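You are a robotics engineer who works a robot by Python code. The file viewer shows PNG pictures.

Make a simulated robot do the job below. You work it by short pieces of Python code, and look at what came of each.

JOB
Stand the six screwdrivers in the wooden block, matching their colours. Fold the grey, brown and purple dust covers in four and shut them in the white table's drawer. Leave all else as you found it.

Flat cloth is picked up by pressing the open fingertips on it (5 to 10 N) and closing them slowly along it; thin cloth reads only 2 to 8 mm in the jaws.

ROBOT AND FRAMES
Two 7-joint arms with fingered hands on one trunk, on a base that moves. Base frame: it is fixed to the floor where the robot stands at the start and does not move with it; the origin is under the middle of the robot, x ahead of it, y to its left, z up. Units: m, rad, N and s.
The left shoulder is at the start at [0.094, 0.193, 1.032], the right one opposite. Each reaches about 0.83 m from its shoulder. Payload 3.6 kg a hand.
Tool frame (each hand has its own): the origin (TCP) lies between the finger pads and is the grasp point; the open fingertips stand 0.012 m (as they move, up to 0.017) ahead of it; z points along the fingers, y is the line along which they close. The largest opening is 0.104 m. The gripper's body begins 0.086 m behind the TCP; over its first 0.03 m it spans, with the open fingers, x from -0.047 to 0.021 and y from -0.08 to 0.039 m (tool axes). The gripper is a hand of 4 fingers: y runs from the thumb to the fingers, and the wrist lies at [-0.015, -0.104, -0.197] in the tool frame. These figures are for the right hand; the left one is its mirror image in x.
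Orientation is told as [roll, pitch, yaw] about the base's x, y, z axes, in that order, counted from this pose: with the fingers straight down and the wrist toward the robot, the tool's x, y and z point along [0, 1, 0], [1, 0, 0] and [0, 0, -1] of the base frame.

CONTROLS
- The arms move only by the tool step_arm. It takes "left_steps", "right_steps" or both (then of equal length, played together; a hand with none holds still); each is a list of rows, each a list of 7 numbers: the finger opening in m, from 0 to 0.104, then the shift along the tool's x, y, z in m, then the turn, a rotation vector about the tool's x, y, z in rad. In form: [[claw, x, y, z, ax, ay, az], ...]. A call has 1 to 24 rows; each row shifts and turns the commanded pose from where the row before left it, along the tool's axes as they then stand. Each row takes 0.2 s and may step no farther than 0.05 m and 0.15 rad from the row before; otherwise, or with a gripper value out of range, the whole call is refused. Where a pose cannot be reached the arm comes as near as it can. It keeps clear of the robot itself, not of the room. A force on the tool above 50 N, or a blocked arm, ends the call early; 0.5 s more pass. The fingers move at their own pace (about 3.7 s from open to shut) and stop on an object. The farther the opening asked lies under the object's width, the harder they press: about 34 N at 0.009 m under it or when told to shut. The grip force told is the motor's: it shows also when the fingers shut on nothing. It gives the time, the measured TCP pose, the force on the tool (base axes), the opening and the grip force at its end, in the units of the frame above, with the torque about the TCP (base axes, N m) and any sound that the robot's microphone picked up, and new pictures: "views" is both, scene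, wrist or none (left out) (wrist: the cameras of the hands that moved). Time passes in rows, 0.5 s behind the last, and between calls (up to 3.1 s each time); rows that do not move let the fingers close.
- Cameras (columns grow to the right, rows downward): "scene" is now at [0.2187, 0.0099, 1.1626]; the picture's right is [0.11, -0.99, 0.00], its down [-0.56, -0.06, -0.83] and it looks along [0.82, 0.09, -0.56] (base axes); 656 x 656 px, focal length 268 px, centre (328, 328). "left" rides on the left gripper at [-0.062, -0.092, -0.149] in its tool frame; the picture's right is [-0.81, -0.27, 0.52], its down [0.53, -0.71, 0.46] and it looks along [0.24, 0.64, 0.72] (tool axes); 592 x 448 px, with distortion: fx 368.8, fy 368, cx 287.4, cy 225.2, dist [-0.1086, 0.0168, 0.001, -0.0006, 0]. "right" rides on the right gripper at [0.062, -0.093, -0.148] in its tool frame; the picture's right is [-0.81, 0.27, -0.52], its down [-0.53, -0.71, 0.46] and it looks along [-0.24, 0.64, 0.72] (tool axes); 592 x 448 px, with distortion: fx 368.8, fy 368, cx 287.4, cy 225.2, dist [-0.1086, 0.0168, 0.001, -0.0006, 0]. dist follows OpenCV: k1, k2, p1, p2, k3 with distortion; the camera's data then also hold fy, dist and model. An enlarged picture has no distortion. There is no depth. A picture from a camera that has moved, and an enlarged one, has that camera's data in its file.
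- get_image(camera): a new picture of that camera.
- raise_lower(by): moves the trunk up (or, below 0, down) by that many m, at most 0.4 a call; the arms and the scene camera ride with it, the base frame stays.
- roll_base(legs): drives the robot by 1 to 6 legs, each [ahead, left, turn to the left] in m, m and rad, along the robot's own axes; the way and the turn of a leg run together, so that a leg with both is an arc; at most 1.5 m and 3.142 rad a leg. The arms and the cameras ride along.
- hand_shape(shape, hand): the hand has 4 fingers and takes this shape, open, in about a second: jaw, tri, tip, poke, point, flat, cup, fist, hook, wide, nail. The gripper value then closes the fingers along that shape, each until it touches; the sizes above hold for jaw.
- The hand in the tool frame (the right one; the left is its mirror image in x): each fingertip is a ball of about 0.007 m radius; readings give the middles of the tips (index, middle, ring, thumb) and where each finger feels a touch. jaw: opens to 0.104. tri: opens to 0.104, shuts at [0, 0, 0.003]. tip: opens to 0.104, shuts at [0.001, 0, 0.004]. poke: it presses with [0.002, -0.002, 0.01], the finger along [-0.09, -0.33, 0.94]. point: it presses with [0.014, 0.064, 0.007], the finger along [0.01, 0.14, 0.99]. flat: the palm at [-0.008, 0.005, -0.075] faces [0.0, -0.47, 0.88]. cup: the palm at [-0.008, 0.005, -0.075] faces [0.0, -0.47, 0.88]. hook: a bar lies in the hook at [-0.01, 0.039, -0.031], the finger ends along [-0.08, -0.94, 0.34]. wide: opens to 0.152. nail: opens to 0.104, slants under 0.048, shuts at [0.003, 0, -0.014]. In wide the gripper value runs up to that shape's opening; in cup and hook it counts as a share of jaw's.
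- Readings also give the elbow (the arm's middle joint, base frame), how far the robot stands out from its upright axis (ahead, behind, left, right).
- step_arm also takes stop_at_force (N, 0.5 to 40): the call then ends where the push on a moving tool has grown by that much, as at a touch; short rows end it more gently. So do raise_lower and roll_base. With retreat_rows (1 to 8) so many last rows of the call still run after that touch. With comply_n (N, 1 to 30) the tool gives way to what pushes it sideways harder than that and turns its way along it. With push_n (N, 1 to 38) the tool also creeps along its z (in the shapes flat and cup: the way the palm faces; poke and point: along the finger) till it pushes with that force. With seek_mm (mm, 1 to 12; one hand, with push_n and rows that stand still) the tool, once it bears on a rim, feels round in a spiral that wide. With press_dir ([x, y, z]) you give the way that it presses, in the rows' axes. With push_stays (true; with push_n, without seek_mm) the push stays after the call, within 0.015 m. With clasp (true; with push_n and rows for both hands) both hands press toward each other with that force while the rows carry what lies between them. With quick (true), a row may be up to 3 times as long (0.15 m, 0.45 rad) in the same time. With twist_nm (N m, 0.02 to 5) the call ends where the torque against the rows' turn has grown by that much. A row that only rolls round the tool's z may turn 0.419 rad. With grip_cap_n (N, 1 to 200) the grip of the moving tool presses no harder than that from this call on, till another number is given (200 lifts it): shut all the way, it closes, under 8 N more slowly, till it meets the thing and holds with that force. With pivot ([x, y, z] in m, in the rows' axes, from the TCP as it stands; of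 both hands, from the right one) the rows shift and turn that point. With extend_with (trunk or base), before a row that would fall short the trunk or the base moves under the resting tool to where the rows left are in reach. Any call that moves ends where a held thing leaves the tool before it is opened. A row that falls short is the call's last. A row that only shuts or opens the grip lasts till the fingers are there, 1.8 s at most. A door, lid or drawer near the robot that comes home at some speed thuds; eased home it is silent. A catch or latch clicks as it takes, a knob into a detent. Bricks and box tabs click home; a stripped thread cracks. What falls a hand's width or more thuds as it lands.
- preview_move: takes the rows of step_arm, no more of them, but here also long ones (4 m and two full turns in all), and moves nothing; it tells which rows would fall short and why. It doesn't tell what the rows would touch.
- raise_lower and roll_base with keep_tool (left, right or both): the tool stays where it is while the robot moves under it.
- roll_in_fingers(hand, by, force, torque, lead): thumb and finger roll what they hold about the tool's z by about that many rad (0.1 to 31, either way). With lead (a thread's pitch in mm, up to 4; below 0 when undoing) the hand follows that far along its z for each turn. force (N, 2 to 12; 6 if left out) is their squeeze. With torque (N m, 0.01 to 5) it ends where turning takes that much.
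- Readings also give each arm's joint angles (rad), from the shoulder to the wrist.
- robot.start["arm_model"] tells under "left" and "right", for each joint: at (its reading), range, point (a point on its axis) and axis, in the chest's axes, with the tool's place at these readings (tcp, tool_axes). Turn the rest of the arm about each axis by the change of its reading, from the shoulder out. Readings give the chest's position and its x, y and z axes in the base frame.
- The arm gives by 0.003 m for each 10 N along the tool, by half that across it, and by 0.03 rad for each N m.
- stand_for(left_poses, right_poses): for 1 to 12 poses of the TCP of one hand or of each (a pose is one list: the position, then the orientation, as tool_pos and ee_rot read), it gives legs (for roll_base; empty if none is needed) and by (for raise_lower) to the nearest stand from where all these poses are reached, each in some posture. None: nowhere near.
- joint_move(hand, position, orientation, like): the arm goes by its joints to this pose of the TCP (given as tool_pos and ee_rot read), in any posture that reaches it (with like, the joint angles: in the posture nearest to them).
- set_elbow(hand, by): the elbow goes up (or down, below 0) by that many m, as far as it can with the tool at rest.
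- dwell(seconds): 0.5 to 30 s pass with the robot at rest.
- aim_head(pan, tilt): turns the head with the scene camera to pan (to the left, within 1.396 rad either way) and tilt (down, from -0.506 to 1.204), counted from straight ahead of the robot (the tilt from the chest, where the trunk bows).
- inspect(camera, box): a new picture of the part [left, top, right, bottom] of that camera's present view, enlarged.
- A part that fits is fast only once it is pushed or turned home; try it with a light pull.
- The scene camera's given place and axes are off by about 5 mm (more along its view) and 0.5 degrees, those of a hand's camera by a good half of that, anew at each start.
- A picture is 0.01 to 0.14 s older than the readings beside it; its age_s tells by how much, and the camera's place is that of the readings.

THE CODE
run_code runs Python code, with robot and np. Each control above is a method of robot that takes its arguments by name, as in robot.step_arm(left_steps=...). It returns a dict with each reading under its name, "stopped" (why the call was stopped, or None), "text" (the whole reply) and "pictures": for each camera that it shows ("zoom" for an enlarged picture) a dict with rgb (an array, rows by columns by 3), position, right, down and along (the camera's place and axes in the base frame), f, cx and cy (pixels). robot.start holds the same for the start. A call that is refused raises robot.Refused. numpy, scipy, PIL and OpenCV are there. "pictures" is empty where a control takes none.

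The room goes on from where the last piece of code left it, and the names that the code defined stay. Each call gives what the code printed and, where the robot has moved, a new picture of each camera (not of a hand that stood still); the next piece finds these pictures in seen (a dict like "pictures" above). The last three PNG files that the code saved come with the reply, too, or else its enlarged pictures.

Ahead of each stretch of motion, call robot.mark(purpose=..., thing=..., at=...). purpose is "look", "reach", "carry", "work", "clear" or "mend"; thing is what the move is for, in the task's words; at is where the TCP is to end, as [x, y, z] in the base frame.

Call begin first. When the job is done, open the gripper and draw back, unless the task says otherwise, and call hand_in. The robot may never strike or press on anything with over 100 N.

Request:
begin()

```text
The code runs in /workdir/runs/start0.
time_s: 0.0
left_tool_pos: [0.5637, 0.176, 0.825]
left_ee_rot: [0.0, 0.0, 0.0]
left_wrist_force: [0.0, 0.0, 0.0]
left_moment: [0.0, 0.0, 0.0]
left_grip_width: 0.1037
left_grip_force: 0.1
left_shape: jaw
left_fingertips: [[-0.0057, 0.0584, 0.003], [0.0105, 0.0589, 0.0041], [0.027, 0.0602, 0.001], [0.0005, -0.0597, 0.0032]]
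left_joint angles: [1.447, 0.688, -0.62, 2.037, 0.66, -1.709, 0.766]
left_elbow: [0.293, 0.378, 0.876]
right_tool_pos: [0.4567, -0.1578, 0.9119]
right_ee_rot: [-0.002, 0.002, 0.002]
right_wrist_force: [0.0, 0.0, 0.0]
right_moment: [0.0, 0.0, 0.0]
right_grip_width: 0.1037
right_grip_force: 0.0
right_shape: jaw
right_fingertips: [[0.0055, 0.0582, 0.0026], [-0.0111, 0.0585, 0.0041], [-0.0282, 0.0588, 0.0007], [-0.0006, -0.0595, 0.0022]]
right_joint angles: [1.869, 0.913, -0.864, 2.407, -2.051, 1.861, -1.929]
right_elbow: [0.297, -0.426, 0.981]
trunk travel left (down, up): [-0.259, 0.277]
robot x, y, heading: [0.0003, 0.0007, -0.002]
stands out: [0.64, 0.29, 0.45, 0.5]
chest position: [0.078, 0.0, 1.0434]
chest axes: [[0.8061, 0.0, -0.5918], [0.0, 1.0, 0.0], [0.5918, 0.0, 0.8061]]
head pan, tilt: [0.108, 0.593]
at 0 s; pictures: scene, right, left
```

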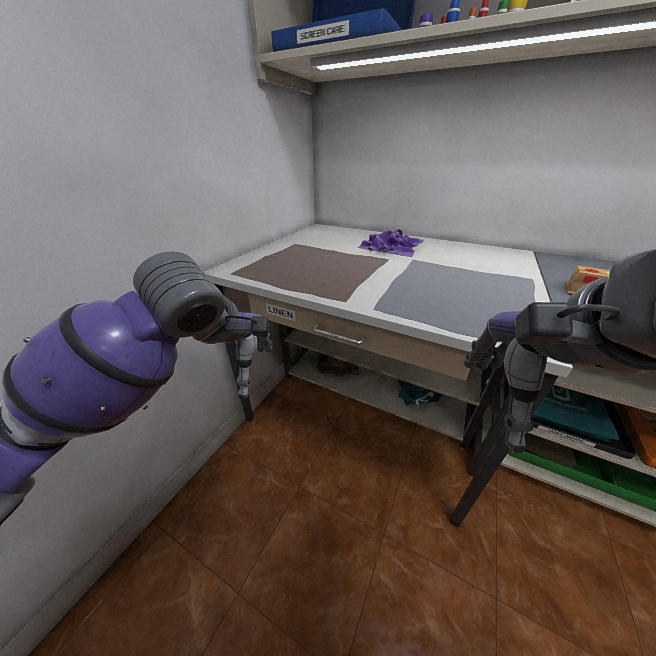

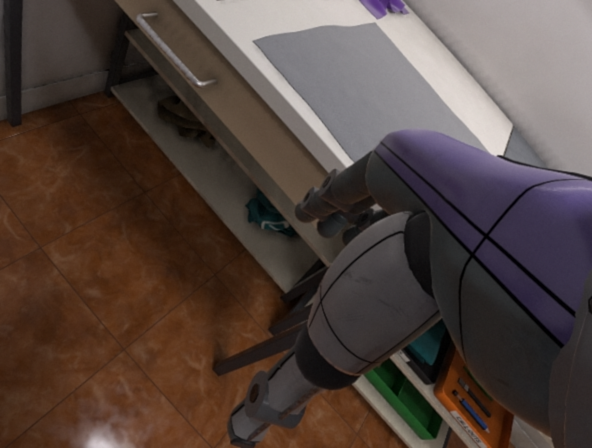

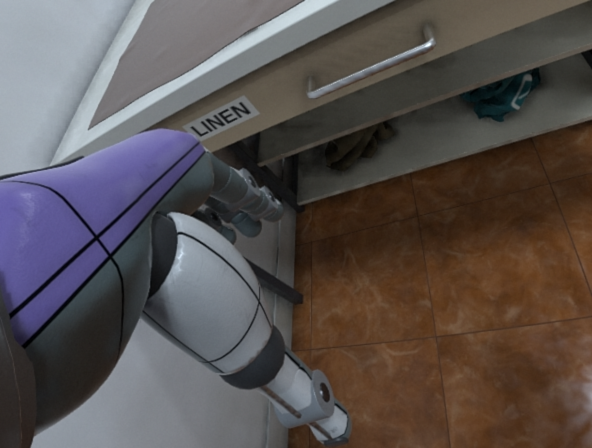

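```python
import time, os
print(robot.start.keys())
for k,v in robot.start['pictures'].items():
    print(k, {a:(b if a!='rgb' else b.shape) for a,b in v.items()})
print(robot.start['arm_model'])
r=robot.inspect(camera='scene', box=[200,180,580,420])
r=robot.inspect(camera='scene', box=[340,200,450,290])
r=robot.inspect(camera='scene', box=[260,0,656,120])
print(os.getcwd())
```

```text
dict_keys(['stopped', 'text', 'time_s', 'left_tool_pos', 'left_ee_rot', 'left_wrist_force', 'left_moment', 'left_grip_width', 'left_grip_force', 'left_shape', 'left_fingertips', 'left_joint angles', 'left_elbow', 'right_tool_pos', 'right_ee_rot', 'right_wrist_force', 'right_moment', 'right_grip_width', 'right_grip_force', 'right_shape', 'right_fingertips', 'right_joint angles', 'right_elbow', 'trunk travel left (down, up)', 'robot x, y, heading', 'stands out', 'chest position', 'chest axes', 'head pan, tilt', 'pictures', 'arm_model'])
scene {'position': array([0.2187, 0.0099, 1.1626]), 'right': array([ 0.1084, -0.9941,  0.    ]), 'down': array([-0.5561, -0.0606, -0.8289]), 'along': array([ 0.8241,  0.0898, -0.5593]), 'f': 268.0, 'cx': 328.0, 'cy': 328.0, 'age_s': 0.112, 'rgb': (656, 656, 3)}
right {'position': array([ 0.3643, -0.0954,  1.0598]), 'right': array([ 0.2767, -0.809 ,  0.5185]), 'down': array([-0.7139, -0.5343, -0.4526]), 'along': array([ 0.6433, -0.2449, -0.7254]), 'f': 368.8, 'cx': 287.4, 'cy': 225.2, 'fy': 368.0, 'dist': array([-0.1086,  0.0168,  0.001 , -0.0006,  0.    ]), 'model': 'radial', 'age_s': 0.131, 'rgb': (448, 592, 3)}
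left {'position': array([0.4716, 0.1142, 0.9731]), 'right': array([-0.2755, -0.8108, -0.5164]), 'down': array([-0.7136,  0.5325, -0.4553]), 'along': array([ 0.6441,  0.2431, -0.7252]), 'f': 368.8, 'cx': 287.4, 'cy': 225.2, 'fy': 368.0, 'dist': array([-0.1086,  0.0168,  0.001 , -0.0006,  0.    ]), 'model': 'radial', 'age_s': 0.119, 'rgb': (448, 592, 3)}
{'left': {'at': [1.4467, 0.68853, -0.61907, 2.0361, 0.65973, -1.7092, 0.7655], 'range': [[-1.15192, 2.96706], [-0.40143, 2.56563], [-2.56563, 2.56563], [0.03491, 2.51327], [-2.86234, 2.86234], [-2.00713, 2.00713], [-3.00197, 3.00197]], 'point': [[0.02, 0.1246, 0.0], [0.02, 0.1926, 0.0], [0.0917, 0.2521, -0.0089], [0.2727, 0.3778, -0.0076], [0.3055, 0.3253, 0.0667], [0.3198, 0.191, 0.2085], [0.3725, 0.191, 0.1927]], 'axis': [[0.0, -1.0, 0.0], [0.1237, 0.0, 0.9923], [-0.7663, -0.6354, 0.0955], [0.4417, -0.6289, -0.6398], [-0.0732, 0.6855, -0.7244], [-0.1991, -0.7217, -0.6629], [-0.9578, 0.0002, 0.2874]], 'slides': [False, False, False, False, False, False, False], 'tcp': [0.5208, 0.176, 0.1114], 'tool_axes': [[-0.0001, 1.0, -0.001], [0.806, 0.0007, 0.5919], [0.5919, -0.0008, -0.806]]}, 'right': {'at': [1.86942, 0.91298, -0.86359, 2.40716, -2.04989, 1.86052, -1.92824], 'range': [[-1.15192, 2.96706], [-0.40143, 2.56563], [-2.56563, 2.56563], [0.03491, 2.51327], [-2.86234, 2.86234], [-2.00713, 2.00713], [-3.00197, 3.00197]], 'point': [[0.02, -0.1246, 0.0], [0.02, -0.1926, 0.0], [0.0747, -0.2667, 0.0168], [0.2135, -0.426, 0.0794], [0.217, -0.3485, 0.1371], [0.1824, -0.1725, 0.2157], [0.2351, -0.1726, 0.1998]], 'axis': [[0.0, -1.0, 0.0], [0.2942, 0.0, -0.9558], [0.5843, -0.7913, 0.1798], [-0.715, -0.3972, 0.5753], [-0.1765, 0.8988, 0.4012], [-0.2707, 0.3476, -0.8977], [0.9573, -0.0008, -0.289]], 'slides': [False, False, False, False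, False, False, False], 'tcp': [0.3832, -0.1578, 0.1182], 'tool_axes': [[0.0001, 1.0, -0.0025], [0.8069, 0.0014, 0.5906], [0.5906, -0.0021, -0.8069]]}}
/workdir/runs/start0
at 0 s; pictures: 002_zoom.png, 003_zoom.png, 004_zoom.png
```

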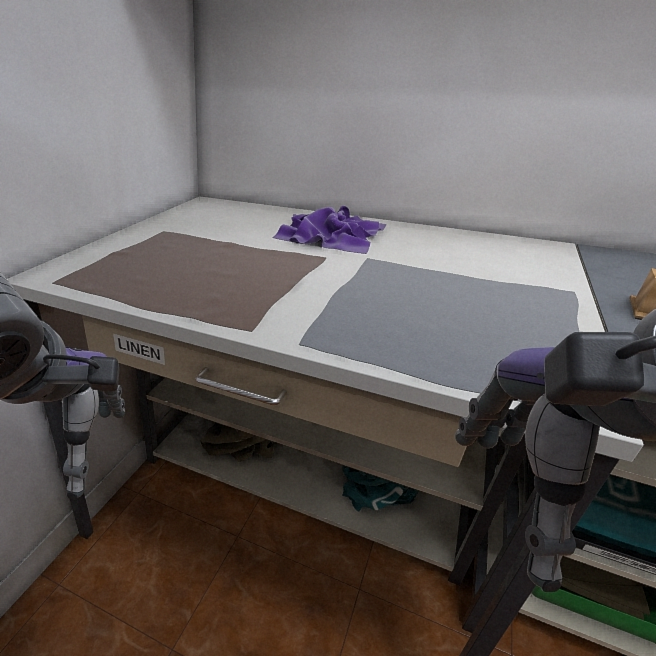

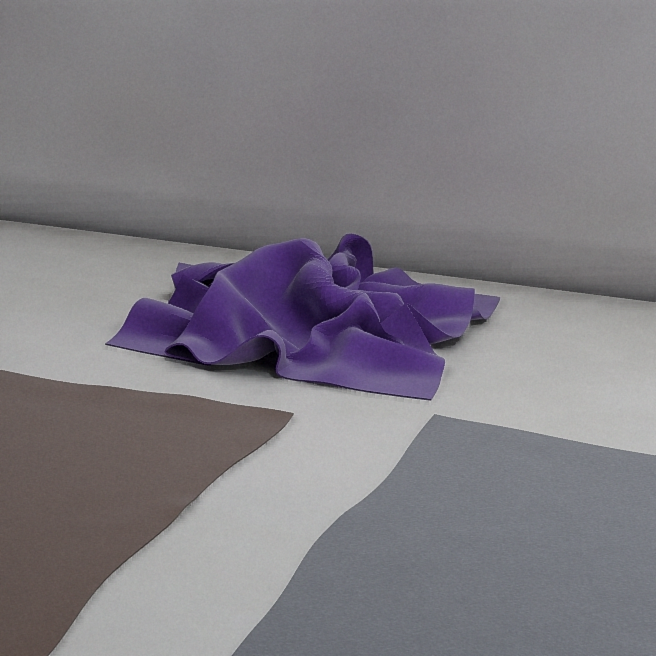

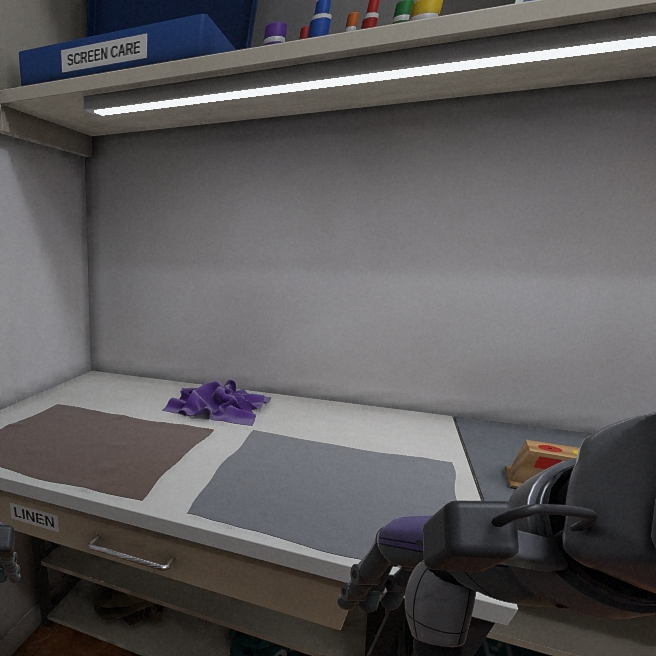

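```python
P0=robot.start['pictures']['scene']
robot.mark(purpose='look', thing='wooden block and screwdrivers', at=[0.4567,-0.1578,0.9119])
r=robot.aim_head(pan=-0.9, tilt=0.35)
P1=r['pictures']['scene']
print(r['text'])
```

```text
time_s: 1.7
left_tool_pos: [0.5637, 0.176, 0.825]
left_ee_rot: [0.0, 0.0, 0.0]
left_wrist_force: [0.0, 0.0, 0.2]
left_moment: [0.01, 0.02, 0.0]
left_grip_width: 0.1037
left_grip_force: 0.1
left_shape: jaw
left_fingertips: [[-0.0057, 0.0584, 0.003], [0.0105, 0.0589, 0.0041], [0.027, 0.0602, 0.001], [0.0005, -0.0597, 0.0032]]
left_joint angles: [1.447, 0.688, -0.62, 2.037, 0.66, -1.709, 0.766]
left_elbow: [0.293, 0.378, 0.876]
right_tool_pos: [0.4567, -0.1578, 0.9119]
right_ee_rot: [-0.002, 0.002, 0.002]
right_wrist_force: [0.0, 0.1, 0.1]
right_moment: [-0.02, 0.01, -0.01]
right_grip_width: 0.1037
right_grip_force: 0.0
right_shape: jaw
right_fingertips: [[0.0055, 0.0582, 0.0026], [-0.0111, 0.0585, 0.0041], [-0.0282, 0.0588, 0.0007], [-0.0006, -0.0595, 0.0022]]
right_joint angles: [1.869, 0.913, -0.864, 2.407, -2.051, 1.861, -1.929]
right_elbow: [0.297, -0.426, 0.981]
trunk travel left (down, up): [-0.259, 0.277]
robot x, y, heading: [0.0003, 0.0007, -0.002]
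stands out: [0.64, 0.29, 0.45, 0.5]
chest position: [0.078, 0.0, 1.0434]
chest axes: [[0.8061, 0.0, -0.5918], [0.0, 1.0, 0.0], [0.5918, 0.0, 0.8061]]
head pan, tilt: [-0.902, 0.351]
at 2 s; pictures: scene
```

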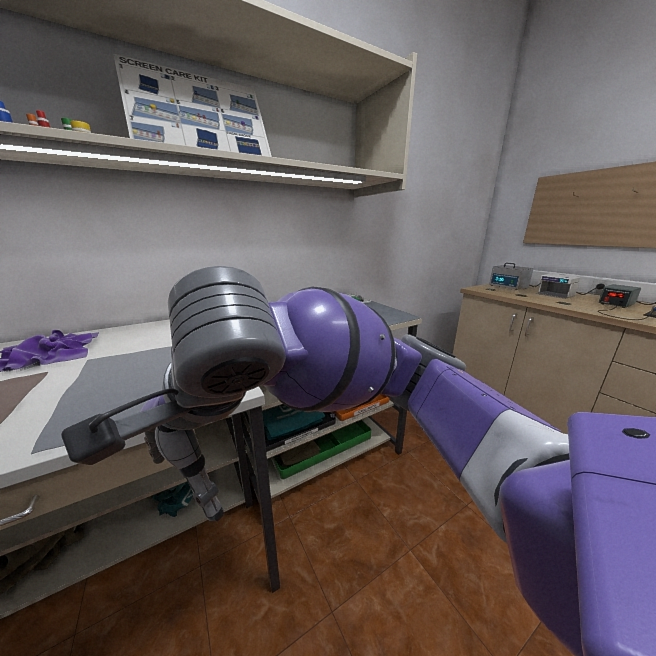

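```python
import cv2
from PIL import Image, ImageDraw
from scipy.spatial.transform import Rotation as Rot
np.set_printoptions(precision=4, suppress=True, linewidth=150)
def ray(P,u,v):
    if 'dist' in P and P.get('dist') is not None and np.any(np.array(P['dist'])!=0):
        K=np.array([[P['f'],0,P['cx']],[0,P.get('fy',P['f']),P['cy']],[0,0,1]])
        x,y=cv2.undistortPointsIter(np.array([[[u,v]]],float),K,np.array(P['dist']),None,None,(3,50,1e-9))[0,0]
    else:
        x=(u-P['cx'])/P['f']; y=(v-P['cy'])/P.get('fy',P['f'])
    d=np.array(P['along'])+x*np.array(P['right'])+y*np.array(P['down'])
    return np.array(P['position'],float), d/np.linalg.norm(d)
def onz(P,u,v,z):
    o,d=ray(P,u,v); return o+d*(z-o[2])/d[2]
def proj(P,X):
    X=np.atleast_2d(X)-np.array(P['position'])
    z=X@np.array(P['along']); x=X@np.array(P['right'])/z; y=X@np.array(P['down'])/z
    if 'dist' in P and P.get('dist') is not None:
        k1,k2,p1,p2,k3=P['dist']; r2=x*x+y*y; c=1+k1*r2+k2*r2**2+k3*r2**3
        x,y=x*c+2*p1*x*y+p2*(r2+2*x*x), y*c+p1*(r2+2*y*y)+2*p2*x*y
    return np.stack([x*P['f']+P['cx'], y*P.get('fy',P['f'])+P['cy']],1)
def tri(*obs):
    A=np.zeros((3,3)); b=np.zeros(3); rs=[]
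    for P,u,v in obs:
        o,d=ray(P,u,v); M=np.eye(3)-np.outer(d,d); A+=M; b+=M@o; rs.append((o,M))
    X=np.linalg.solve(A,b)
    return X,[round(float(np.linalg.norm(M@(X-o))),4) for o,M in rs]
def save(img,name,scale=1):
    im=Image.fromarray(np.asarray(img).astype(np.uint8))
    if scale!=1: im=im.resize((int(im.width*scale),int(im.height*scale)),Image.LANCZOS)
    im.save(name)
R0=robot.start['pictures']['right']; L0=robot.start['pictures']['left']
print('grey FL',tri((P0,374,309),(R0,253,40)))
print('brown FL',tri((P0,231,274),(L0,88,128)))
print('handle R',tri((P0,360,343),(R0,200,84),(L0,432,44)))
print('handle L',tri((P0,314,330),(R0,139,18),(L0,310,96)))
r=robot.inspect(camera='scene', box=[105,45,285,165])
print({a:(b if a!='rgb' else b.shape) for a,b in r['pictures']['zoom'].items()})
r=robot.inspect(camera='scene', box=[230,380,410,500])
r=robot.inspect(camera='right', box=[340,280,560,448])
```

```text
grey FL (array([ 0.8362, -0.0435,  0.8069]), [0.0047, 0.0047])
brown FL (array([1.0954, 0.4609, 0.7793]), [0.0004, 0.0004])
handle R (array([ 0.7907, -0.0144,  0.7271]), [0.0046, 0.0021, 0.0026])
handle L (array([0.8473, 0.1168, 0.7206]), [0.0051, 0.0036, 0.0018])
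{'position': array([ 0.1875, -0.0757,  1.1855]), 'right': array([-0.7846, -0.62  ,  0.    ]), 'down': array([-0.2133,  0.27  , -0.9389]), 'along': array([ 0.5821, -0.7367, -0.3441]), 'f': 976.6, 'cx': 812.7, 'cy': 1140.7, 'age_s': 0.14, 'rgb': (656, 656, 3)}
at 2 s; pictures: 007_zoom.png, 008_zoom.png, 009_zoom.png
```

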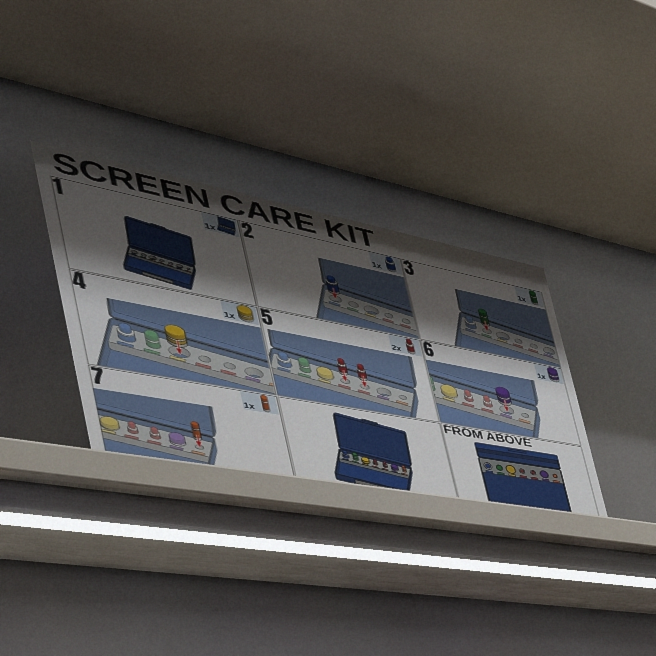

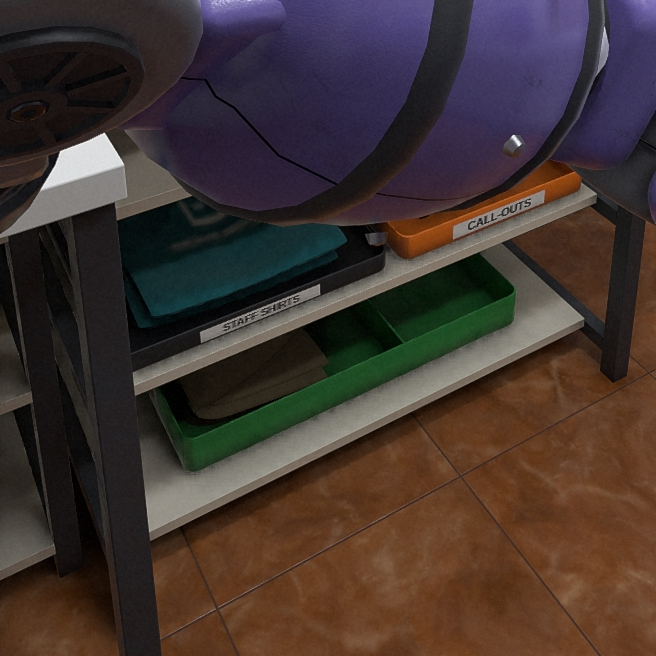

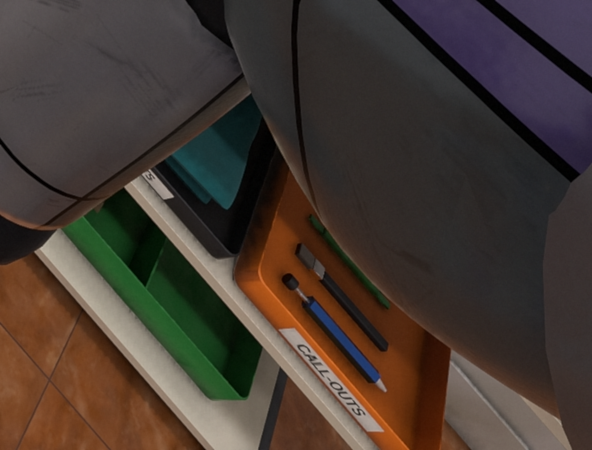

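```python
z=0.80
for n,(u,v) in dict(FL=(205,273),BL=(316,224),BR=(534,252),FR=(572,366),brFL=(231,274),brBL=(296,244),brBR=(388,259),brFR=(347,301),grFL=(374,309),grBL=(412,260),grBR=(534,280),purple=(391,246),block=(585,288)).items():
    print(n,onz(P0,u,v,z))
print('P1')
for n,(u,v) in dict(FR=(263,393),grFL=(32,452),grBL=(86,359),benchR=(421,317),benchBR=(372,301)).items():
    print(n,onz(P1,u,v,z))
print('floor')
for n,(u,v) in dict(legFR=(456,526),legFL=(250,421),wall1=(150,523),wall2=(287,376)).items():
    print(n,onz(P0,u,v,0))
for n,(u,v) in dict(legFR=(274,591),benchleg=(398,453),cab=(470,400)).items():
    print(n,onz(P1,u,v,0))
```

```text
FL [1.0465 0.5302 0.8   ]
BL [1.798  0.2507 0.8   ]
BR [ 1.4098 -0.725   0.8   ]
FR [ 0.6708 -0.4315  0.8   ]
brFL [1.0477 0.4368 0.8   ]
brBL [1.4118 0.2853 0.8   ]
brBR [ 1.2581 -0.1129  0.8   ]
brFR [0.8953 0.0293 0.8   ]
grFL [ 0.8577 -0.0455  0.8   ]
grBL [ 1.2569 -0.2046  0.8   ]
grBR [ 1.1075 -0.5757  0.8   ]
purple [ 1.4283 -0.1388  0.8   ]
block [ 1.0603 -0.7014  0.8   ]
P1
FR [ 0.6733 -0.4268  0.8   ]
grFL [ 0.856  -0.0396  0.8   ]
grBL [ 1.2655 -0.1997  0.8   ]
benchR [ 0.5894 -1.2905  0.8   ]
benchBR [ 0.921  -1.4132  0.8   ]
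floor
legFR [ 0.6801 -0.4165  0.    ]
legFL [1.0417 0.5015 0.    ]
wall1 [0.5662 0.716  0.    ]
wall2 [1.3816 0.3894 0.    ]
legFR [ 0.6848 -0.4006  0.    ]
benchleg [ 0.6084 -1.2471  0.    ]
cab [ 0.4043 -2.0491  0.    ]
at 2 s; pictures: none, as the robot has not moved
```

```python
robot.mark(purpose='look', thing='wooden block and screwdrivers', at=[0.4567,-0.1578,0.9119])
r=robot.raise_lower(by=0.18, keep_tool='right')
print(r['text'])
r=robot.get_image(camera='scene'); P2=r['pictures']['scene']
print({a:(b if a!='rgb' else b.shape) for a,b in P2.items()})
```

```text
time_s: 5.0
left_tool_pos: [0.5637, 0.176, 1.0038]
left_ee_rot: [-0.002, 0.002, 0.0]
left_wrist_force: [0.1, 0.2, 0.0]
left_moment: [-0.03, 0.01, -0.01]
left_grip_width: 0.1037
left_grip_force: 0.0
left_shape: jaw
left_fingertips: [[-0.0057, 0.0584, 0.003], [0.0105, 0.0589, 0.0041], [0.027, 0.0602, 0.001], [0.0005, -0.0597, 0.0032]]
left_joint angles: [1.215, 0.525, -0.487, 1.89, 0.539, -1.742, 0.585]
left_elbow: [0.275, 0.337, 1.032]
right_tool_pos: [0.4566, -0.1576, 0.911]
right_ee_rot: [-0.002, 0.004, 0.002]
right_wrist_force: [-0.1, 0.4, -0.1]
right_moment: [-0.05, -0.01, -0.03]
right_grip_width: 0.1037
right_grip_force: 0.2
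right_shape: jaw
right_fingertips: [[0.0055, 0.0582, 0.0026], [-0.0111, 0.0585, 0.0041], [-0.0282, 0.0588, 0.0007], [-0.0006, -0.0595, 0.0022]]
right_joint angles: [1.347, 0.962, -1.206, 2.258, -2.567, 1.428, -1.911]
right_elbow: [0.227, -0.433, 1.096]
trunk travel left (down, up): [-0.439, 0.097]
robot x, y, heading: [0.0003, 0.0007, -0.002]
stands out: [0.64, 0.26, 0.41, 0.5]
chest position: [0.0424, 0.0, 1.2176]
chest axes: [[0.9105, 0.0, -0.4135], [0.0, 1.0, 0.0], [0.4135, 0.0, 0.9105]]
head pan, tilt: [-0.902, 0.351]
{'position': array([ 0.1404, -0.0757,  1.3688]), 'right': array([-0.7847, -0.6199,  0.    ]), 'down': array([-0.2133,  0.27  , -0.9389]), 'along': array([ 0.5821, -0.7368, -0.3441]), 'f': 268.0, 'cx': 328.0, 'cy': 328.0, 'age_s': 0.127, 'rgb': (656, 656, 3)}
at 5 s; pictures: scene, left
```

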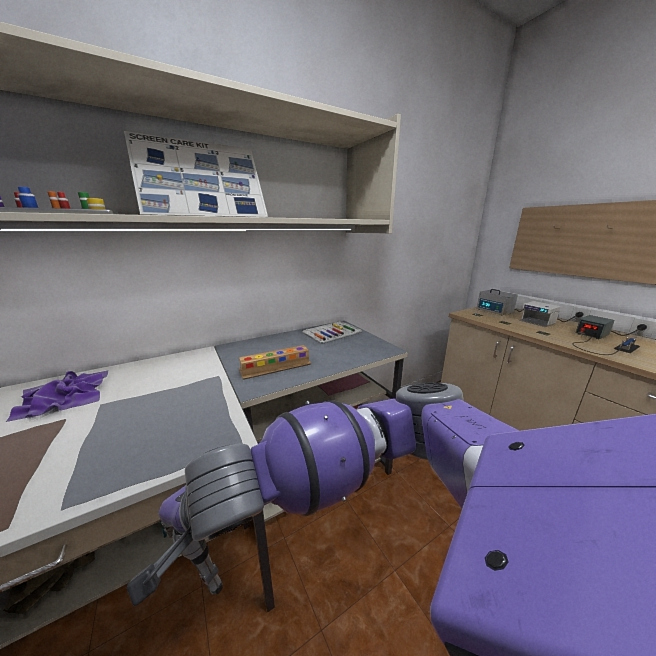

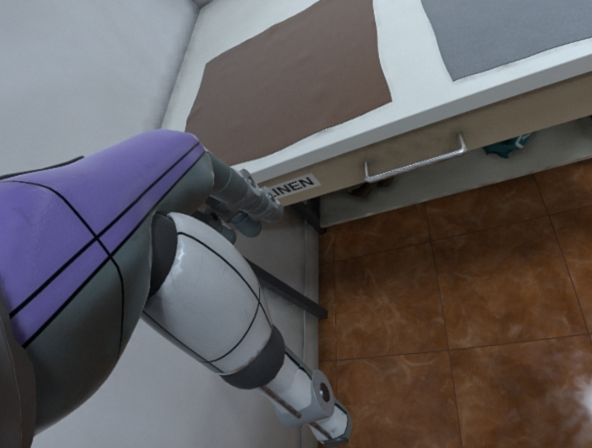

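```python
Za=robot.inspect(camera='scene', box=[230,315,320,405])['pictures']['zoom']
Zb=robot.inspect(camera='scene', box=[295,295,370,370])['pictures']['zoom']
Zc=robot.inspect(camera='scene', box=[200,270,430,500])['pictures']['zoom']
TH=-0.372
A_=np.array([np.cos(TH),np.sin(TH),0]); L_=np.array([-np.sin(TH),np.cos(TH),0]); U_=np.array([0,0,1.])
RW=np.stack([A_,L_,U_],1)
def room(X): return np.asarray(X)@RW
def base(X): return RW@np.asarray(X,float)
for n,o in dict(benchFR=((P1,421,317),(P2,407,353)),tabFR=((P1,263,393),(P0,572,366)),grFL=((P1,32,452),(P2,61,509),(P0,374,309)),grBL=((P1,86,359),(P2,102,404),(P0,412,260)),shelfFR=((P1,404,175),(P2,391,220)),shelfbot=((P1,404,189),(P2,390,233)),cab=((P1,460,288),(P2,448,312))).items():
    X,e=tri(*o); print(n,room(X),e)
```

```text
benchFR [ 0.9469 -0.9046  0.8326] [0.0018, 0.0018]
tabFR [ 0.7524 -0.1453  0.8191] [0.0007, 0.0007]
grFL [0.783  0.2611 0.8191] [0.0008, 0.0015, 0.0012]
grBL [1.2014 0.2578 0.8166] [0.0034, 0.0039, 0.0016]
shelfFR [ 1.1916 -0.9717  1.4125] [0.0004, 0.0004]
shelfbot [ 1.1691 -0.9538  1.3541] [0.0018, 0.0018]
cab [ 1.3226 -1.7111  0.8094] [0.0026, 0.0026]
at 5 s; pictures: 013_zoom.png, 014_zoom.png, 015_zoom.png
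```

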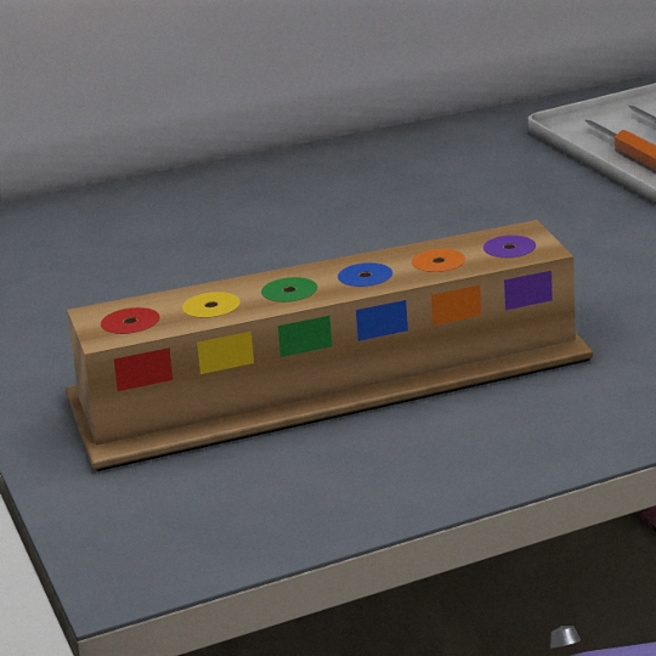

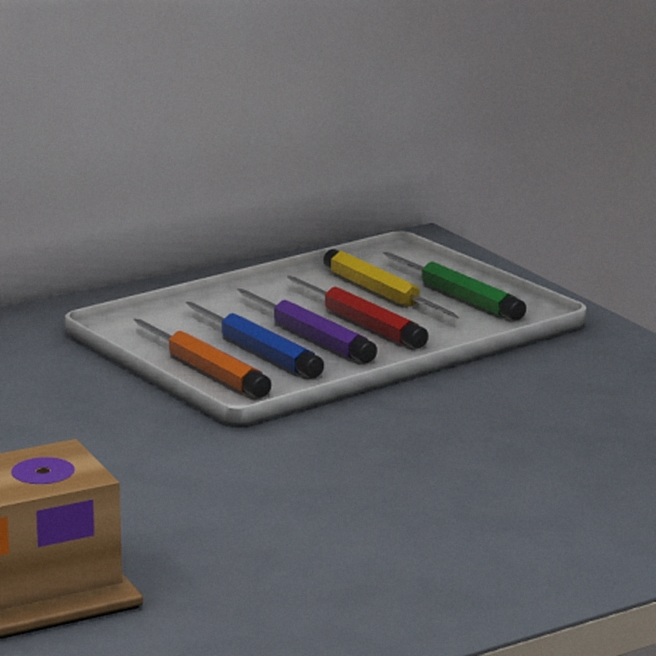

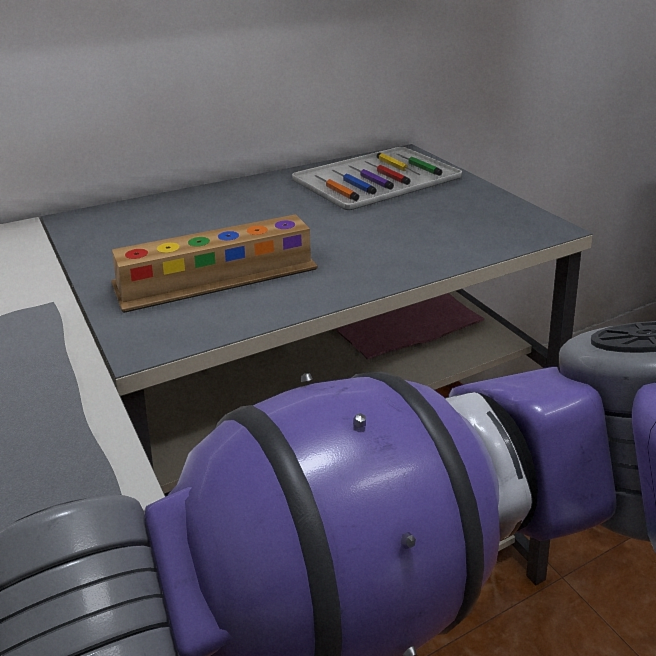

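```python
zt=0.82
print('block base',room(onz(Za,95,468,zt)),room(onz(Za,592,356,zt)))
for zz in (0.87,0.88,0.89):
    print(zz,'top front',room(onz(Za,85,354,zz)),room(onz(Za,574,256,zz)), 'bottomfront',room(onz(Za,93,441,zt+0.006)))
for n,(u,v) in dict(red=(130,320),yellow=(211,304),green=(290,289),blue=(365,274),orange=(438,260),purple=(509,246)).items():
    print(n,room(onz(Za,u,v,0.885)))
for n,pts in dict(orange=[(135,319),(174,342),(246,379),(262,387)],blue=[(186,303),(226,325),(300,360),(314,367)],purple=[(238,290),(279,311),(353,345),(368,351)],red=[(288,277),(330,297),(405,330),(419,337)],yellow=[(458,317),(412,295),(338,262),(326,257)],green=[(383,254),(427,272),(503,303),(517,309)]).items():
    print(n,[room(onz(Zb,u,v,zt+0.011)) for u,v in pts])
for n,(u,v) in dict(benchFL=(117,380),benchFR=(592,235),benchBL=(39,217),benchBR=(413,144)).items():
    print(n,room(onz(Zc,u,v,zt)))
print('leg',room(onz(Zc,537,584,0)))
AM=robot.start['arm_model']
def fk(hand,q,full=False):
    m=AM[hand]; T=np.eye(4); pts=[];axs=[]
    for i in range(7):
        ax=np.array(m['axis'][i]); ax=ax/np.linalg.norm(ax); p=np.array(m['point'][i])
        pts.append(T[:3,:3]@p+T[:3,3]); axs.append(T[:3,:3]@ax)
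        Rr=Rot.from_rotvec(ax*(q[i]-m['at'][i])).as_matrix(); M=np.eye(4); M[:3,:3]=Rr; M[:3,3]=p-Rr@p
        T=T@M
    pos=T[:3,:3]@np.array(m['tcp'])+T[:3,3]; R=T[:3,:3]@np.array(m['tool_axes']).T
    return (pos,R,np.array(pts),np.array(axs)) if full else (pos,R)
S=robot.dwell(seconds=0.5) if False else None
C=np.array([[0.9105, 0.0, -0.4135], [0.0, 1.0, 0.0], [0.4135, 0.0, 0.9105]]).T
p,R=fk('right',[1.347, 0.962, -1.206, 2.258, -2.567, 1.428, -1.911]); print(C@p+[0.0424,0,1.2176]); print(C@R)
```

```text
block base [ 1.1162 -0.1956  0.82  ] [ 1.0955 -0.484   0.82  ]
0.87 top front [ 1.1519 -0.2044  0.87  ] [ 1.1308 -0.491   0.87  ] bottomfront [ 1.1347 -0.1998  0.826 ]
0.88 top front [ 1.132  -0.2007  0.88  ] [ 1.1113 -0.4815  0.88  ] bottomfront [ 1.1347 -0.1998  0.826 ]
0.89 top front [ 1.1121 -0.197   0.89  ] [ 1.0918 -0.4721  0.89  ] bottomfront [ 1.1347 -0.1998  0.826 ]
red [ 1.1499 -0.2298  0.885 ]
yellow [ 1.1469 -0.274   0.885 ]
green [ 1.1431 -0.3182  0.885 ]
blue [ 1.1403 -0.362   0.885 ]
orange [ 1.1368 -0.4057  0.885 ]
purple [ 1.1337 -0.4498  0.885 ]
orange [array([ 1.4254, -0.6475,  0.831 ]), array([ 1.3768, -0.6503,  0.831 ]), array([ 1.3007, -0.6593,  0.831 ]), array([ 1.2849, -0.6614,  0.831 ])]
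blue [array([ 1.4348, -0.6897,  0.831 ]), array([ 1.3863, -0.6928,  0.831 ]), array([ 1.3107, -0.7031,  0.831 ]), array([ 1.2965, -0.7046,  0.831 ])]
purple [array([ 1.4391, -0.7312,  0.831 ]), array([ 1.3911, -0.7348,  0.831 ]), array([ 1.3156, -0.7445,  0.831 ]), array([ 1.3022, -0.7472,  0.831 ])]
red [array([ 1.4443, -0.7728,  0.831 ]), array([ 1.3967, -0.777 ,  0.831 ]), array([ 1.3209, -0.7868,  0.831 ]), array([ 1.3062, -0.7877,  0.831 ])]
yellow [array([ 1.3232, -0.829 ,  0.831 ]), array([ 1.3725, -0.8258,  0.831 ]), array([ 1.4531, -0.8178,  0.831 ]), array([ 1.4662, -0.8161,  0.831 ])]
green [array([ 1.4515, -0.8535,  0.831 ]), array([ 1.4051, -0.8594,  0.831 ]), array([ 1.3296, -0.869 ,  0.831 ]), array([ 1.3159, -0.8704,  0.831 ])]
benchFL [ 0.9628 -0.1513  0.82  ]
benchFR [ 0.9669 -0.933   0.82  ]
benchBL [ 1.5129 -0.1474  0.82  ]
benchBR [ 1.5168 -0.9412  0.82  ]
leg [ 1.0095 -0.9342  0.    ]
[ 0.4566 -0.1584  0.9104]
[[-0.      0.9999 -0.004 ]
 [ 1.      0.     -0.0033]
 [-0.0033 -0.004  -0.9999]]
at 5 s; pictures: none, as the robot has not moved
```

```python
R_HOME=np.array([[0,1,0],[1,0,0],[0,0,-1.]]).T
def R_from_rpy(e): return Rot.from_euler('xyz',e).as_matrix()@R_HOME
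def rpy_from_R(R): return Rot.from_matrix(R@R_HOME.T).as_euler('xyz')
def Rz(t): return Rot.from_rotvec([0,0,t]).as_matrix()
def Ry(t): return Rot.from_rotvec([0,t,0]).as_matrix()
def Rx(t): return Rot.from_rotvec([t,0,0]).as_matrix()
def chest_room(a,l,hd,h):
    Rb=Rz(hd); return np.array([a,l,0])+Rb@np.array([0.078-0.198*h,0,1.0434+0.968*h]), Rb@Ry(0.6333-1.15*h)
_M={}
for hnd in ('left','right'):
    m=AM[hnd]; ax=np.array(m['axis']); ax/=np.linalg.norm(ax,axis=1)[:,None]
    K=[np.array([[0,-a[2],a[1]],[a[2],0,-a[0]],[-a[1],a[0],0]]) for a in ax]
    U,_,Vt=np.linalg.svd(np.array(m['tool_axes']).T)
    _M[hnd]=(ax,np.array(m['point']),K,[k@k for k in K],np.array(m['at']),np.array(m['tcp']),U@Vt,np.array(m['range']))
I3=np.eye(3)
def fk(hand,q):
    ax,pt,K,K2,at,tcp,Rt,rg=_M[hand]; R=I3; t=np.zeros(3); pts=np.zeros((7,3)); axs=np.zeros((7,3))
    for i in range(7):
        pts[i]=R@pt[i]+t; axs[i]=R@ax[i]; d=q[i]-at[i]
        R=R@(I3+np.sin(d)*K[i]+(1-np.cos(d))*K2[i]); t=pts[i]-R@pt[i]
    return R@tcp+t,R@Rt,pts,axs
def logR(R):
    c=np.clip((np.trace(R)-1)/2,-1,1); a=np.arccos(c); v=np.array([R[2,1]-R[1,2],R[0,2]-R[2,0],R[1,0]-R[0,1]])
    if a>3.1: return Rot.from_matrix(R).as_rotvec()
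    return v*0.5 if a<1e-6 else v*a/(2*np.sin(a))
def ik(hand,p,R,q0,it=60,null=0.1):
    rg=_M[hand][7]; q=np.array(q0,float); mid=rg.mean(1); half=(rg[:,1]-rg[:,0])/2
    for k in range(it):
        pp,RR,pts,axs=fk(hand,q); e=np.r_[p-pp,0.3*logR(R@RR.T)]
        J=np.vstack([np.cross(axs,pp-pts).T,0.3*axs.T])
        Ji=J.T@np.linalg.inv(J@J.T+1e-4*np.eye(6)); dq=Ji@e
        if k<it-6: dq+=(np.eye(7)-Ji@J)@(-null*((q-mid)/half)**5*4)
        n=np.abs(dq).max()
        if n>0.4: dq*=0.4/n
        q=np.clip(q+dq,rg[:,0],rg[:,1])
    pp,RR,pts,axs=fk(hand,q); err=np.linalg.norm(np.r_[p-pp,0.3*logR(R@RR.T)])
    return q,err,np.minimum(q-rg[:,0],rg[:,1]-q).min(),pts
def ikw(hand,ch,p,R,q0,**k):
    q,e,m,pts=ik(hand,ch[1].T@(p-ch[0]),ch[1].T@R,q0,**k); return q,e,m,pts@ch[1].T+ch[0]
def ikpath(hand,ch,poses,q0,n=10):
    q=np.array(q0); out=[]
    for (p0,Ra),(p1,Rb) in zip(poses[:-1],poses[1:]):
        w=logR(Rb@Ra.T); worst=0; mm=9
        for s in np.linspace(0,1,n+1)[1:]:
            q,e,m,pts=ikw(hand,ch,p0+(p1-p0)*s,Rot.from_rotvec(w*s).as_matrix()@Ra,q,it=14); worst=max(worst,e); mm=min(mm,m)
        out.append((q.copy(),round(worst,3),round(mm,2),pts[3]))
    return out
def Rpick(d,al):   # right hand; tip along -x cos + z sin
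    d=np.array(d,float); d/=np.linalg.norm(d); x=-d*np.cos(al)-U_*np.sin(al); z=d*np.sin(al)-U_*np.cos(al); return np.stack([x,np.cross(z,x),z],1)
def Rins(psi,al):
    h=np.array([np.cos(psi),np.sin(psi),0]); z=h*np.cos(al)-U_*np.sin(al); x=U_*np.cos(al)+h*np.sin(al); return np.stack([x,np.cross(z,x),z],1)
qR=[1.347, 0.962, -1.206, 2.258, -2.567, 1.428, -1.911]
t0=time.time()
for (a,l,hd,h) in [(0.69,-0.55,0,0.1),(0.69,-0.6,0.3,0.1),(0.69,-0.6,0.5,0.1),(0.69,-0.6,0.3,0.0)]:
  ch=chest_room(a,l,hd,h); p,R,_,_=fk('right',qR); st=(ch[1]@p+ch[0],ch[1]@R)
  for al in (0,0.35):
    print('stand',a,l,hd,h,'al',al)
    for nm,pk,d,hole in [('red',[1.35,-0.783,0.83],[1,0.12,0],[1.16,-0.23,0.93]),('green',[1.36,-0.865,0.83],[1,0.12,0],[1.155,-0.32,0.93]),('yellow',[1.42,-0.82,0.83],[-1,-0.12,0],[1.155,-0.275,0.93])]:
        o=ikpath('right',ch,[st,(np.array(pk),Rpick(d,al if nm!='yellow' else 0)),(np.array(hole),Rins(0.6,al if nm!='yellow' else 0))],qR)
        print('  ',nm,[(np.round(x[0],1).tolist(),x[1],x[2],np.round(x[3],2).tolist()) for x in o])
print(time.time()-t0)
```

```text
stand 0.69 -0.55 0 0.1 al 0
   red [([1.8, 0.4, -0.9, 0.6, -1.5, 1.6, -3.0], np.float64(0.536), np.float64(0.0), [1.05, -0.84, 1.06]), ([0.3, -0.4, -0.8, 1.2, -2.2, -0.8, -3.0], np.float64(0.568), np.float64(0.0), [0.73, -0.6, 0.85])]
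   green [([2.0, 0.3, -0.9, 0.0, -1.5, 1.7, -3.0], np.float64(0.638), np.float64(0.0), [1.07, -0.81, 1.11]), ([-0.0, -0.4, -0.7, 1.6, -2.5, -0.4, -3.0], np.float64(0.512), np.float64(0.0), [0.64, -0.6, 0.88])]
   yellow [([2.0, 0.2, -1.8, 0.5, -2.0, 1.5, -1.3], np.float64(0.037), np.float64(0.34), [1.07, -0.78, 1.09]), ([1.9, -0.4, -2.2, 1.3, -2.9, 2.0, 0.6], np.float64(0.154), np.float64(0.0), [1.03, -0.6, 1.06])]
stand 0.69 -0.55 0 0.1 al 0.35
   red [([1.8, 0.4, -0.8, 0.4, -1.5, 1.4, -3.0], np.float64(0.641), np.float64(0.0), [1.05, -0.85, 1.06]), ([-1.2, -0.4, -1.2, 1.8, -2.9, -0.2, -3.0], np.float64(0.536), np.float64(0.0), [0.49, -0.6, 1.15])]
   green [([1.9, 0.4, -0.8, 0.0, -1.5, 1.5, -3.0], np.float64(0.723), np.float64(0.0), [1.06, -0.84, 1.1]), ([-1.1, -0.4, -1.1, 2.1, -2.9, -0.0, -3.0], np.float64(0.591), np.float64(0.0), [0.49, -0.6, 1.12])]
   yellow [([2.0, 0.2, -1.8, 0.5, -2.0, 1.5, -1.3], np.float64(0.037), np.float64(0.34), [1.07, -0.78, 1.09]), ([1.9, -0.4, -2.2, 1.3, -2.9, 2.0, 0.6], np.float64(0.154), np.float64(0.0), [1.03, -0.6, 1.06])]
stand 0.69 -0.6 0.3 0.1 al 0
   red [([1.9, 0.5, -0.8, 0.1, -1.6, 1.6, -3.0], np.float64(0.604), np.float64(0.0), [1.12, -0.82, 1.09]), ([0.7, -0.4, -0.7, 1.1, -1.9, -1.1, -3.0], np.float64(0.505), np.float64(0.0), [0.85, -0.61, 0.86])]
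   green [([1.9, 0.7, -0.8, 0.1, -1.6, 1.7, -3.0], np.float64(0.638), np.float64(0.0), [1.12, -0.85, 1.09]), ([0.2, -0.4, -0.5, 1.6, -2.3, -0.6, -3.0], np.float64(0.565), np.float64(0.0), [0.72, -0.65, 0.85])]
   yellow [([2.0, 0.5, -1.8, 0.7, -2.0, 1.5, -1.2], np.float64(0.0), np.float64(0.31), [1.13, -0.81, 1.1]), ([2.0, -0.4, -2.2, 1.3, -2.7, 2.0, 0.7], np.float64(0.064), np.float64(0.0), [1.04, -0.54, 1.08])]
stand 0.69 -0.6 0.3 0.1 al 0.35
   red [([1.5, 0.8, -0.6, 0.9, -1.5, 1.4, -3.0], np.float64(0.552), np.float64(0.0), [1.07, -0.91, 1.03]), ([-0.2, -0.4, -0.3, 1.9, -2.9, -0.0, -3.0], np.float64(0.43), np.float64(0.0), [0.63, -0.68, 0.89])]
   green [([1.7, 0.8, -0.6, 0.4, -1.6, 1.5, -3.0], np.float64(0.667), np.float64(0.0), [1.1, -0.89, 1.06]), ([-0.6, -0.4, -0.6, 2.1, -2.9, -0.0, -3.0], np.float64(0.516), np.float64(0.0), [0.55, -0.7, 0.98])]
   yellow [([2.0, 0.5, -1.8, 0.7, -2.0, 1.5, -1.2], np.float64(0.0), np.float64(0.31), [1.13, -0.81, 1.1]), ([2.0, -0.4, -2.2, 1.3, -2.7, 2.0, 0.7], np.float64(0.064), np.float64(0.0), [1.04, -0.54, 1.08])]
stand 0.69 -0.6 0.5 0.1 al 0
   red [([1.7, 0.8, -0.6, 0.2, -1.7, 1.6, -3.0], np.float64(0.604), np.float64(0.0), [1.15, -0.81, 1.07]), ([0.7, -0.4, -0.5, 1.3, -2.0, -1.1, -3.0], np.float64(0.442), np.float64(0.0), [0.85, -0.58, 0.86])]
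   green [([1.8, 0.9, -0.6, 0.1, -1.7, 1.7, -3.0], np.float64(0.643), np.float64(0.0), [1.14, -0.84, 1.09]), ([0.3, -0.4, -0.3, 1.7, -2.3, -0.6, -3.0], np.float64(0.585), np.float64(0.0), [0.75, -0.64, 0.85])]
   yellow [([2.0, 0.9, -1.8, 1.0, -2.0, 1.6, -1.1], np.float64(0.0), np.float64(0.27), [1.14, -0.84, 1.1]), ([2.1, -0.4, -2.4, 1.4, -2.4, 2.0, 1.0], np.float64(0.003), np.float64(0.0), [1.03, -0.48, 1.12])]
stand 0.69 -0.6 0.5 0.1 al 0.35
   red [([1.1, 1.1, -0.4, 1.1, -1.4, 1.3, -3.0], np.float64(0.543), np.float64(0.0), [1.07, -0.92, 1.03]), ([0.4, -0.4, 0.1, 2.0, -2.9, 0.0, -3.0], np.float64(0.428), np.float64(0.0), [0.8, -0.63, 0.84])]
   green [([1.6, 1.0, -0.5, 0.3, -1.5, 1.5, -3.0], np.float64(0.698), np.float64(0.0), [1.12, -0.87, 1.07]), ([-0.0, -0.4, -0.1, 2.1, -2.9, 0.1, -3.0], np.float64(0.512), np.float64(0.0), [0.69, -0.68, 0.87])]
   yellow [([2.0, 0.9, -1.8, 1.0, -2.0, 1.6, -1.1], np.float64(0.0), np.float64(0.27), [1.14, -0.84, 1.1]), ([2.1, -0.4, -2.4, 1.4, -2.4, 2.0, 1.0], np.float64(0.003), np.float64(0.0), [1.03, -0.48, 1.12])]
stand 0.69 -0.6 0.3 0.0 al 0
   red [([2.0, 0.7, -0.8, 0.4, -1.6, 1.8, -3.0], np.float64(0.531), np.float64(0.0), [1.14, -0.84, 1.01]), ([-0.0, -0.4, -0.6, 1.7, -2.7, -0.4, -3.0], np.float64(0.368), np.float64(0.0), [0.65, -0.67, 0.79])]
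   green [([2.1, 0.7, -0.8, 0.3, -1.6, 1.8, -3.0], np.float64(0.589), np.float64(0.0), [1.13, -0.87, 1.03]), ([-0.2, -0.4, -0.8, 2.0, -2.8, -0.3, -3.0], np.float64(0.473), np.float64(0.0), [0.6, -0.68, 0.84])]
   yellow [([2.3, 0.7, -1.9, 1.0, -2.0, 1.7, -1.1], np.float64(0.0), np.float64(0.27), [1.14, -0.85, 1.06]), ([2.4, -0.4, -2.1, 1.5, -2.4, 2.0, 0.7], np.float64(0.052), np.float64(0.0), [1.06, -0.54, 1.08])]
stand 0.69 -0.6 0.3 0.0 al 0.35
   red [([1.7, 1.0, -0.6, 1.2, -1.5, 1.5, -3.0], np.float64(0.475), np.float64(0.0), [1.08, -0.94, 0.95]), ([2.4, -0.4, -1.9, 1.3, -2.3, 1.9, 0.3], np.float64(0.358), np.float64(0.0), [1.05, -0.54, 1.09])]
   green [([1.8, 0.9, -0.6, 0.7, -1.6, 1.6, -3.0], np.float64(0.58), np.float64(0.0), [1.1, -0.92, 0.98]), ([2.6, -0.3, -2.0, 1.7, -2.1, 1.9, 0.6], np.float64(0.433), np.float64(0.0), [1.05, -0.56, 1.14])]
   yellow [([2.3, 0.7, -1.9, 1.0, -2.0, 1.7, -1.1], np.float64(0.0), np.float64(0.27), [1.14, -0.85, 1.06]), ([2.4, -0.4, -2.1, 1.5, -2.4, 2.0, 0.7], np.float64(0.052), np.float64(0.0), [1.06, -0.54, 1.08])]
1.4778296947479248
at 5 s; pictures: none, as the robot has not moved
```

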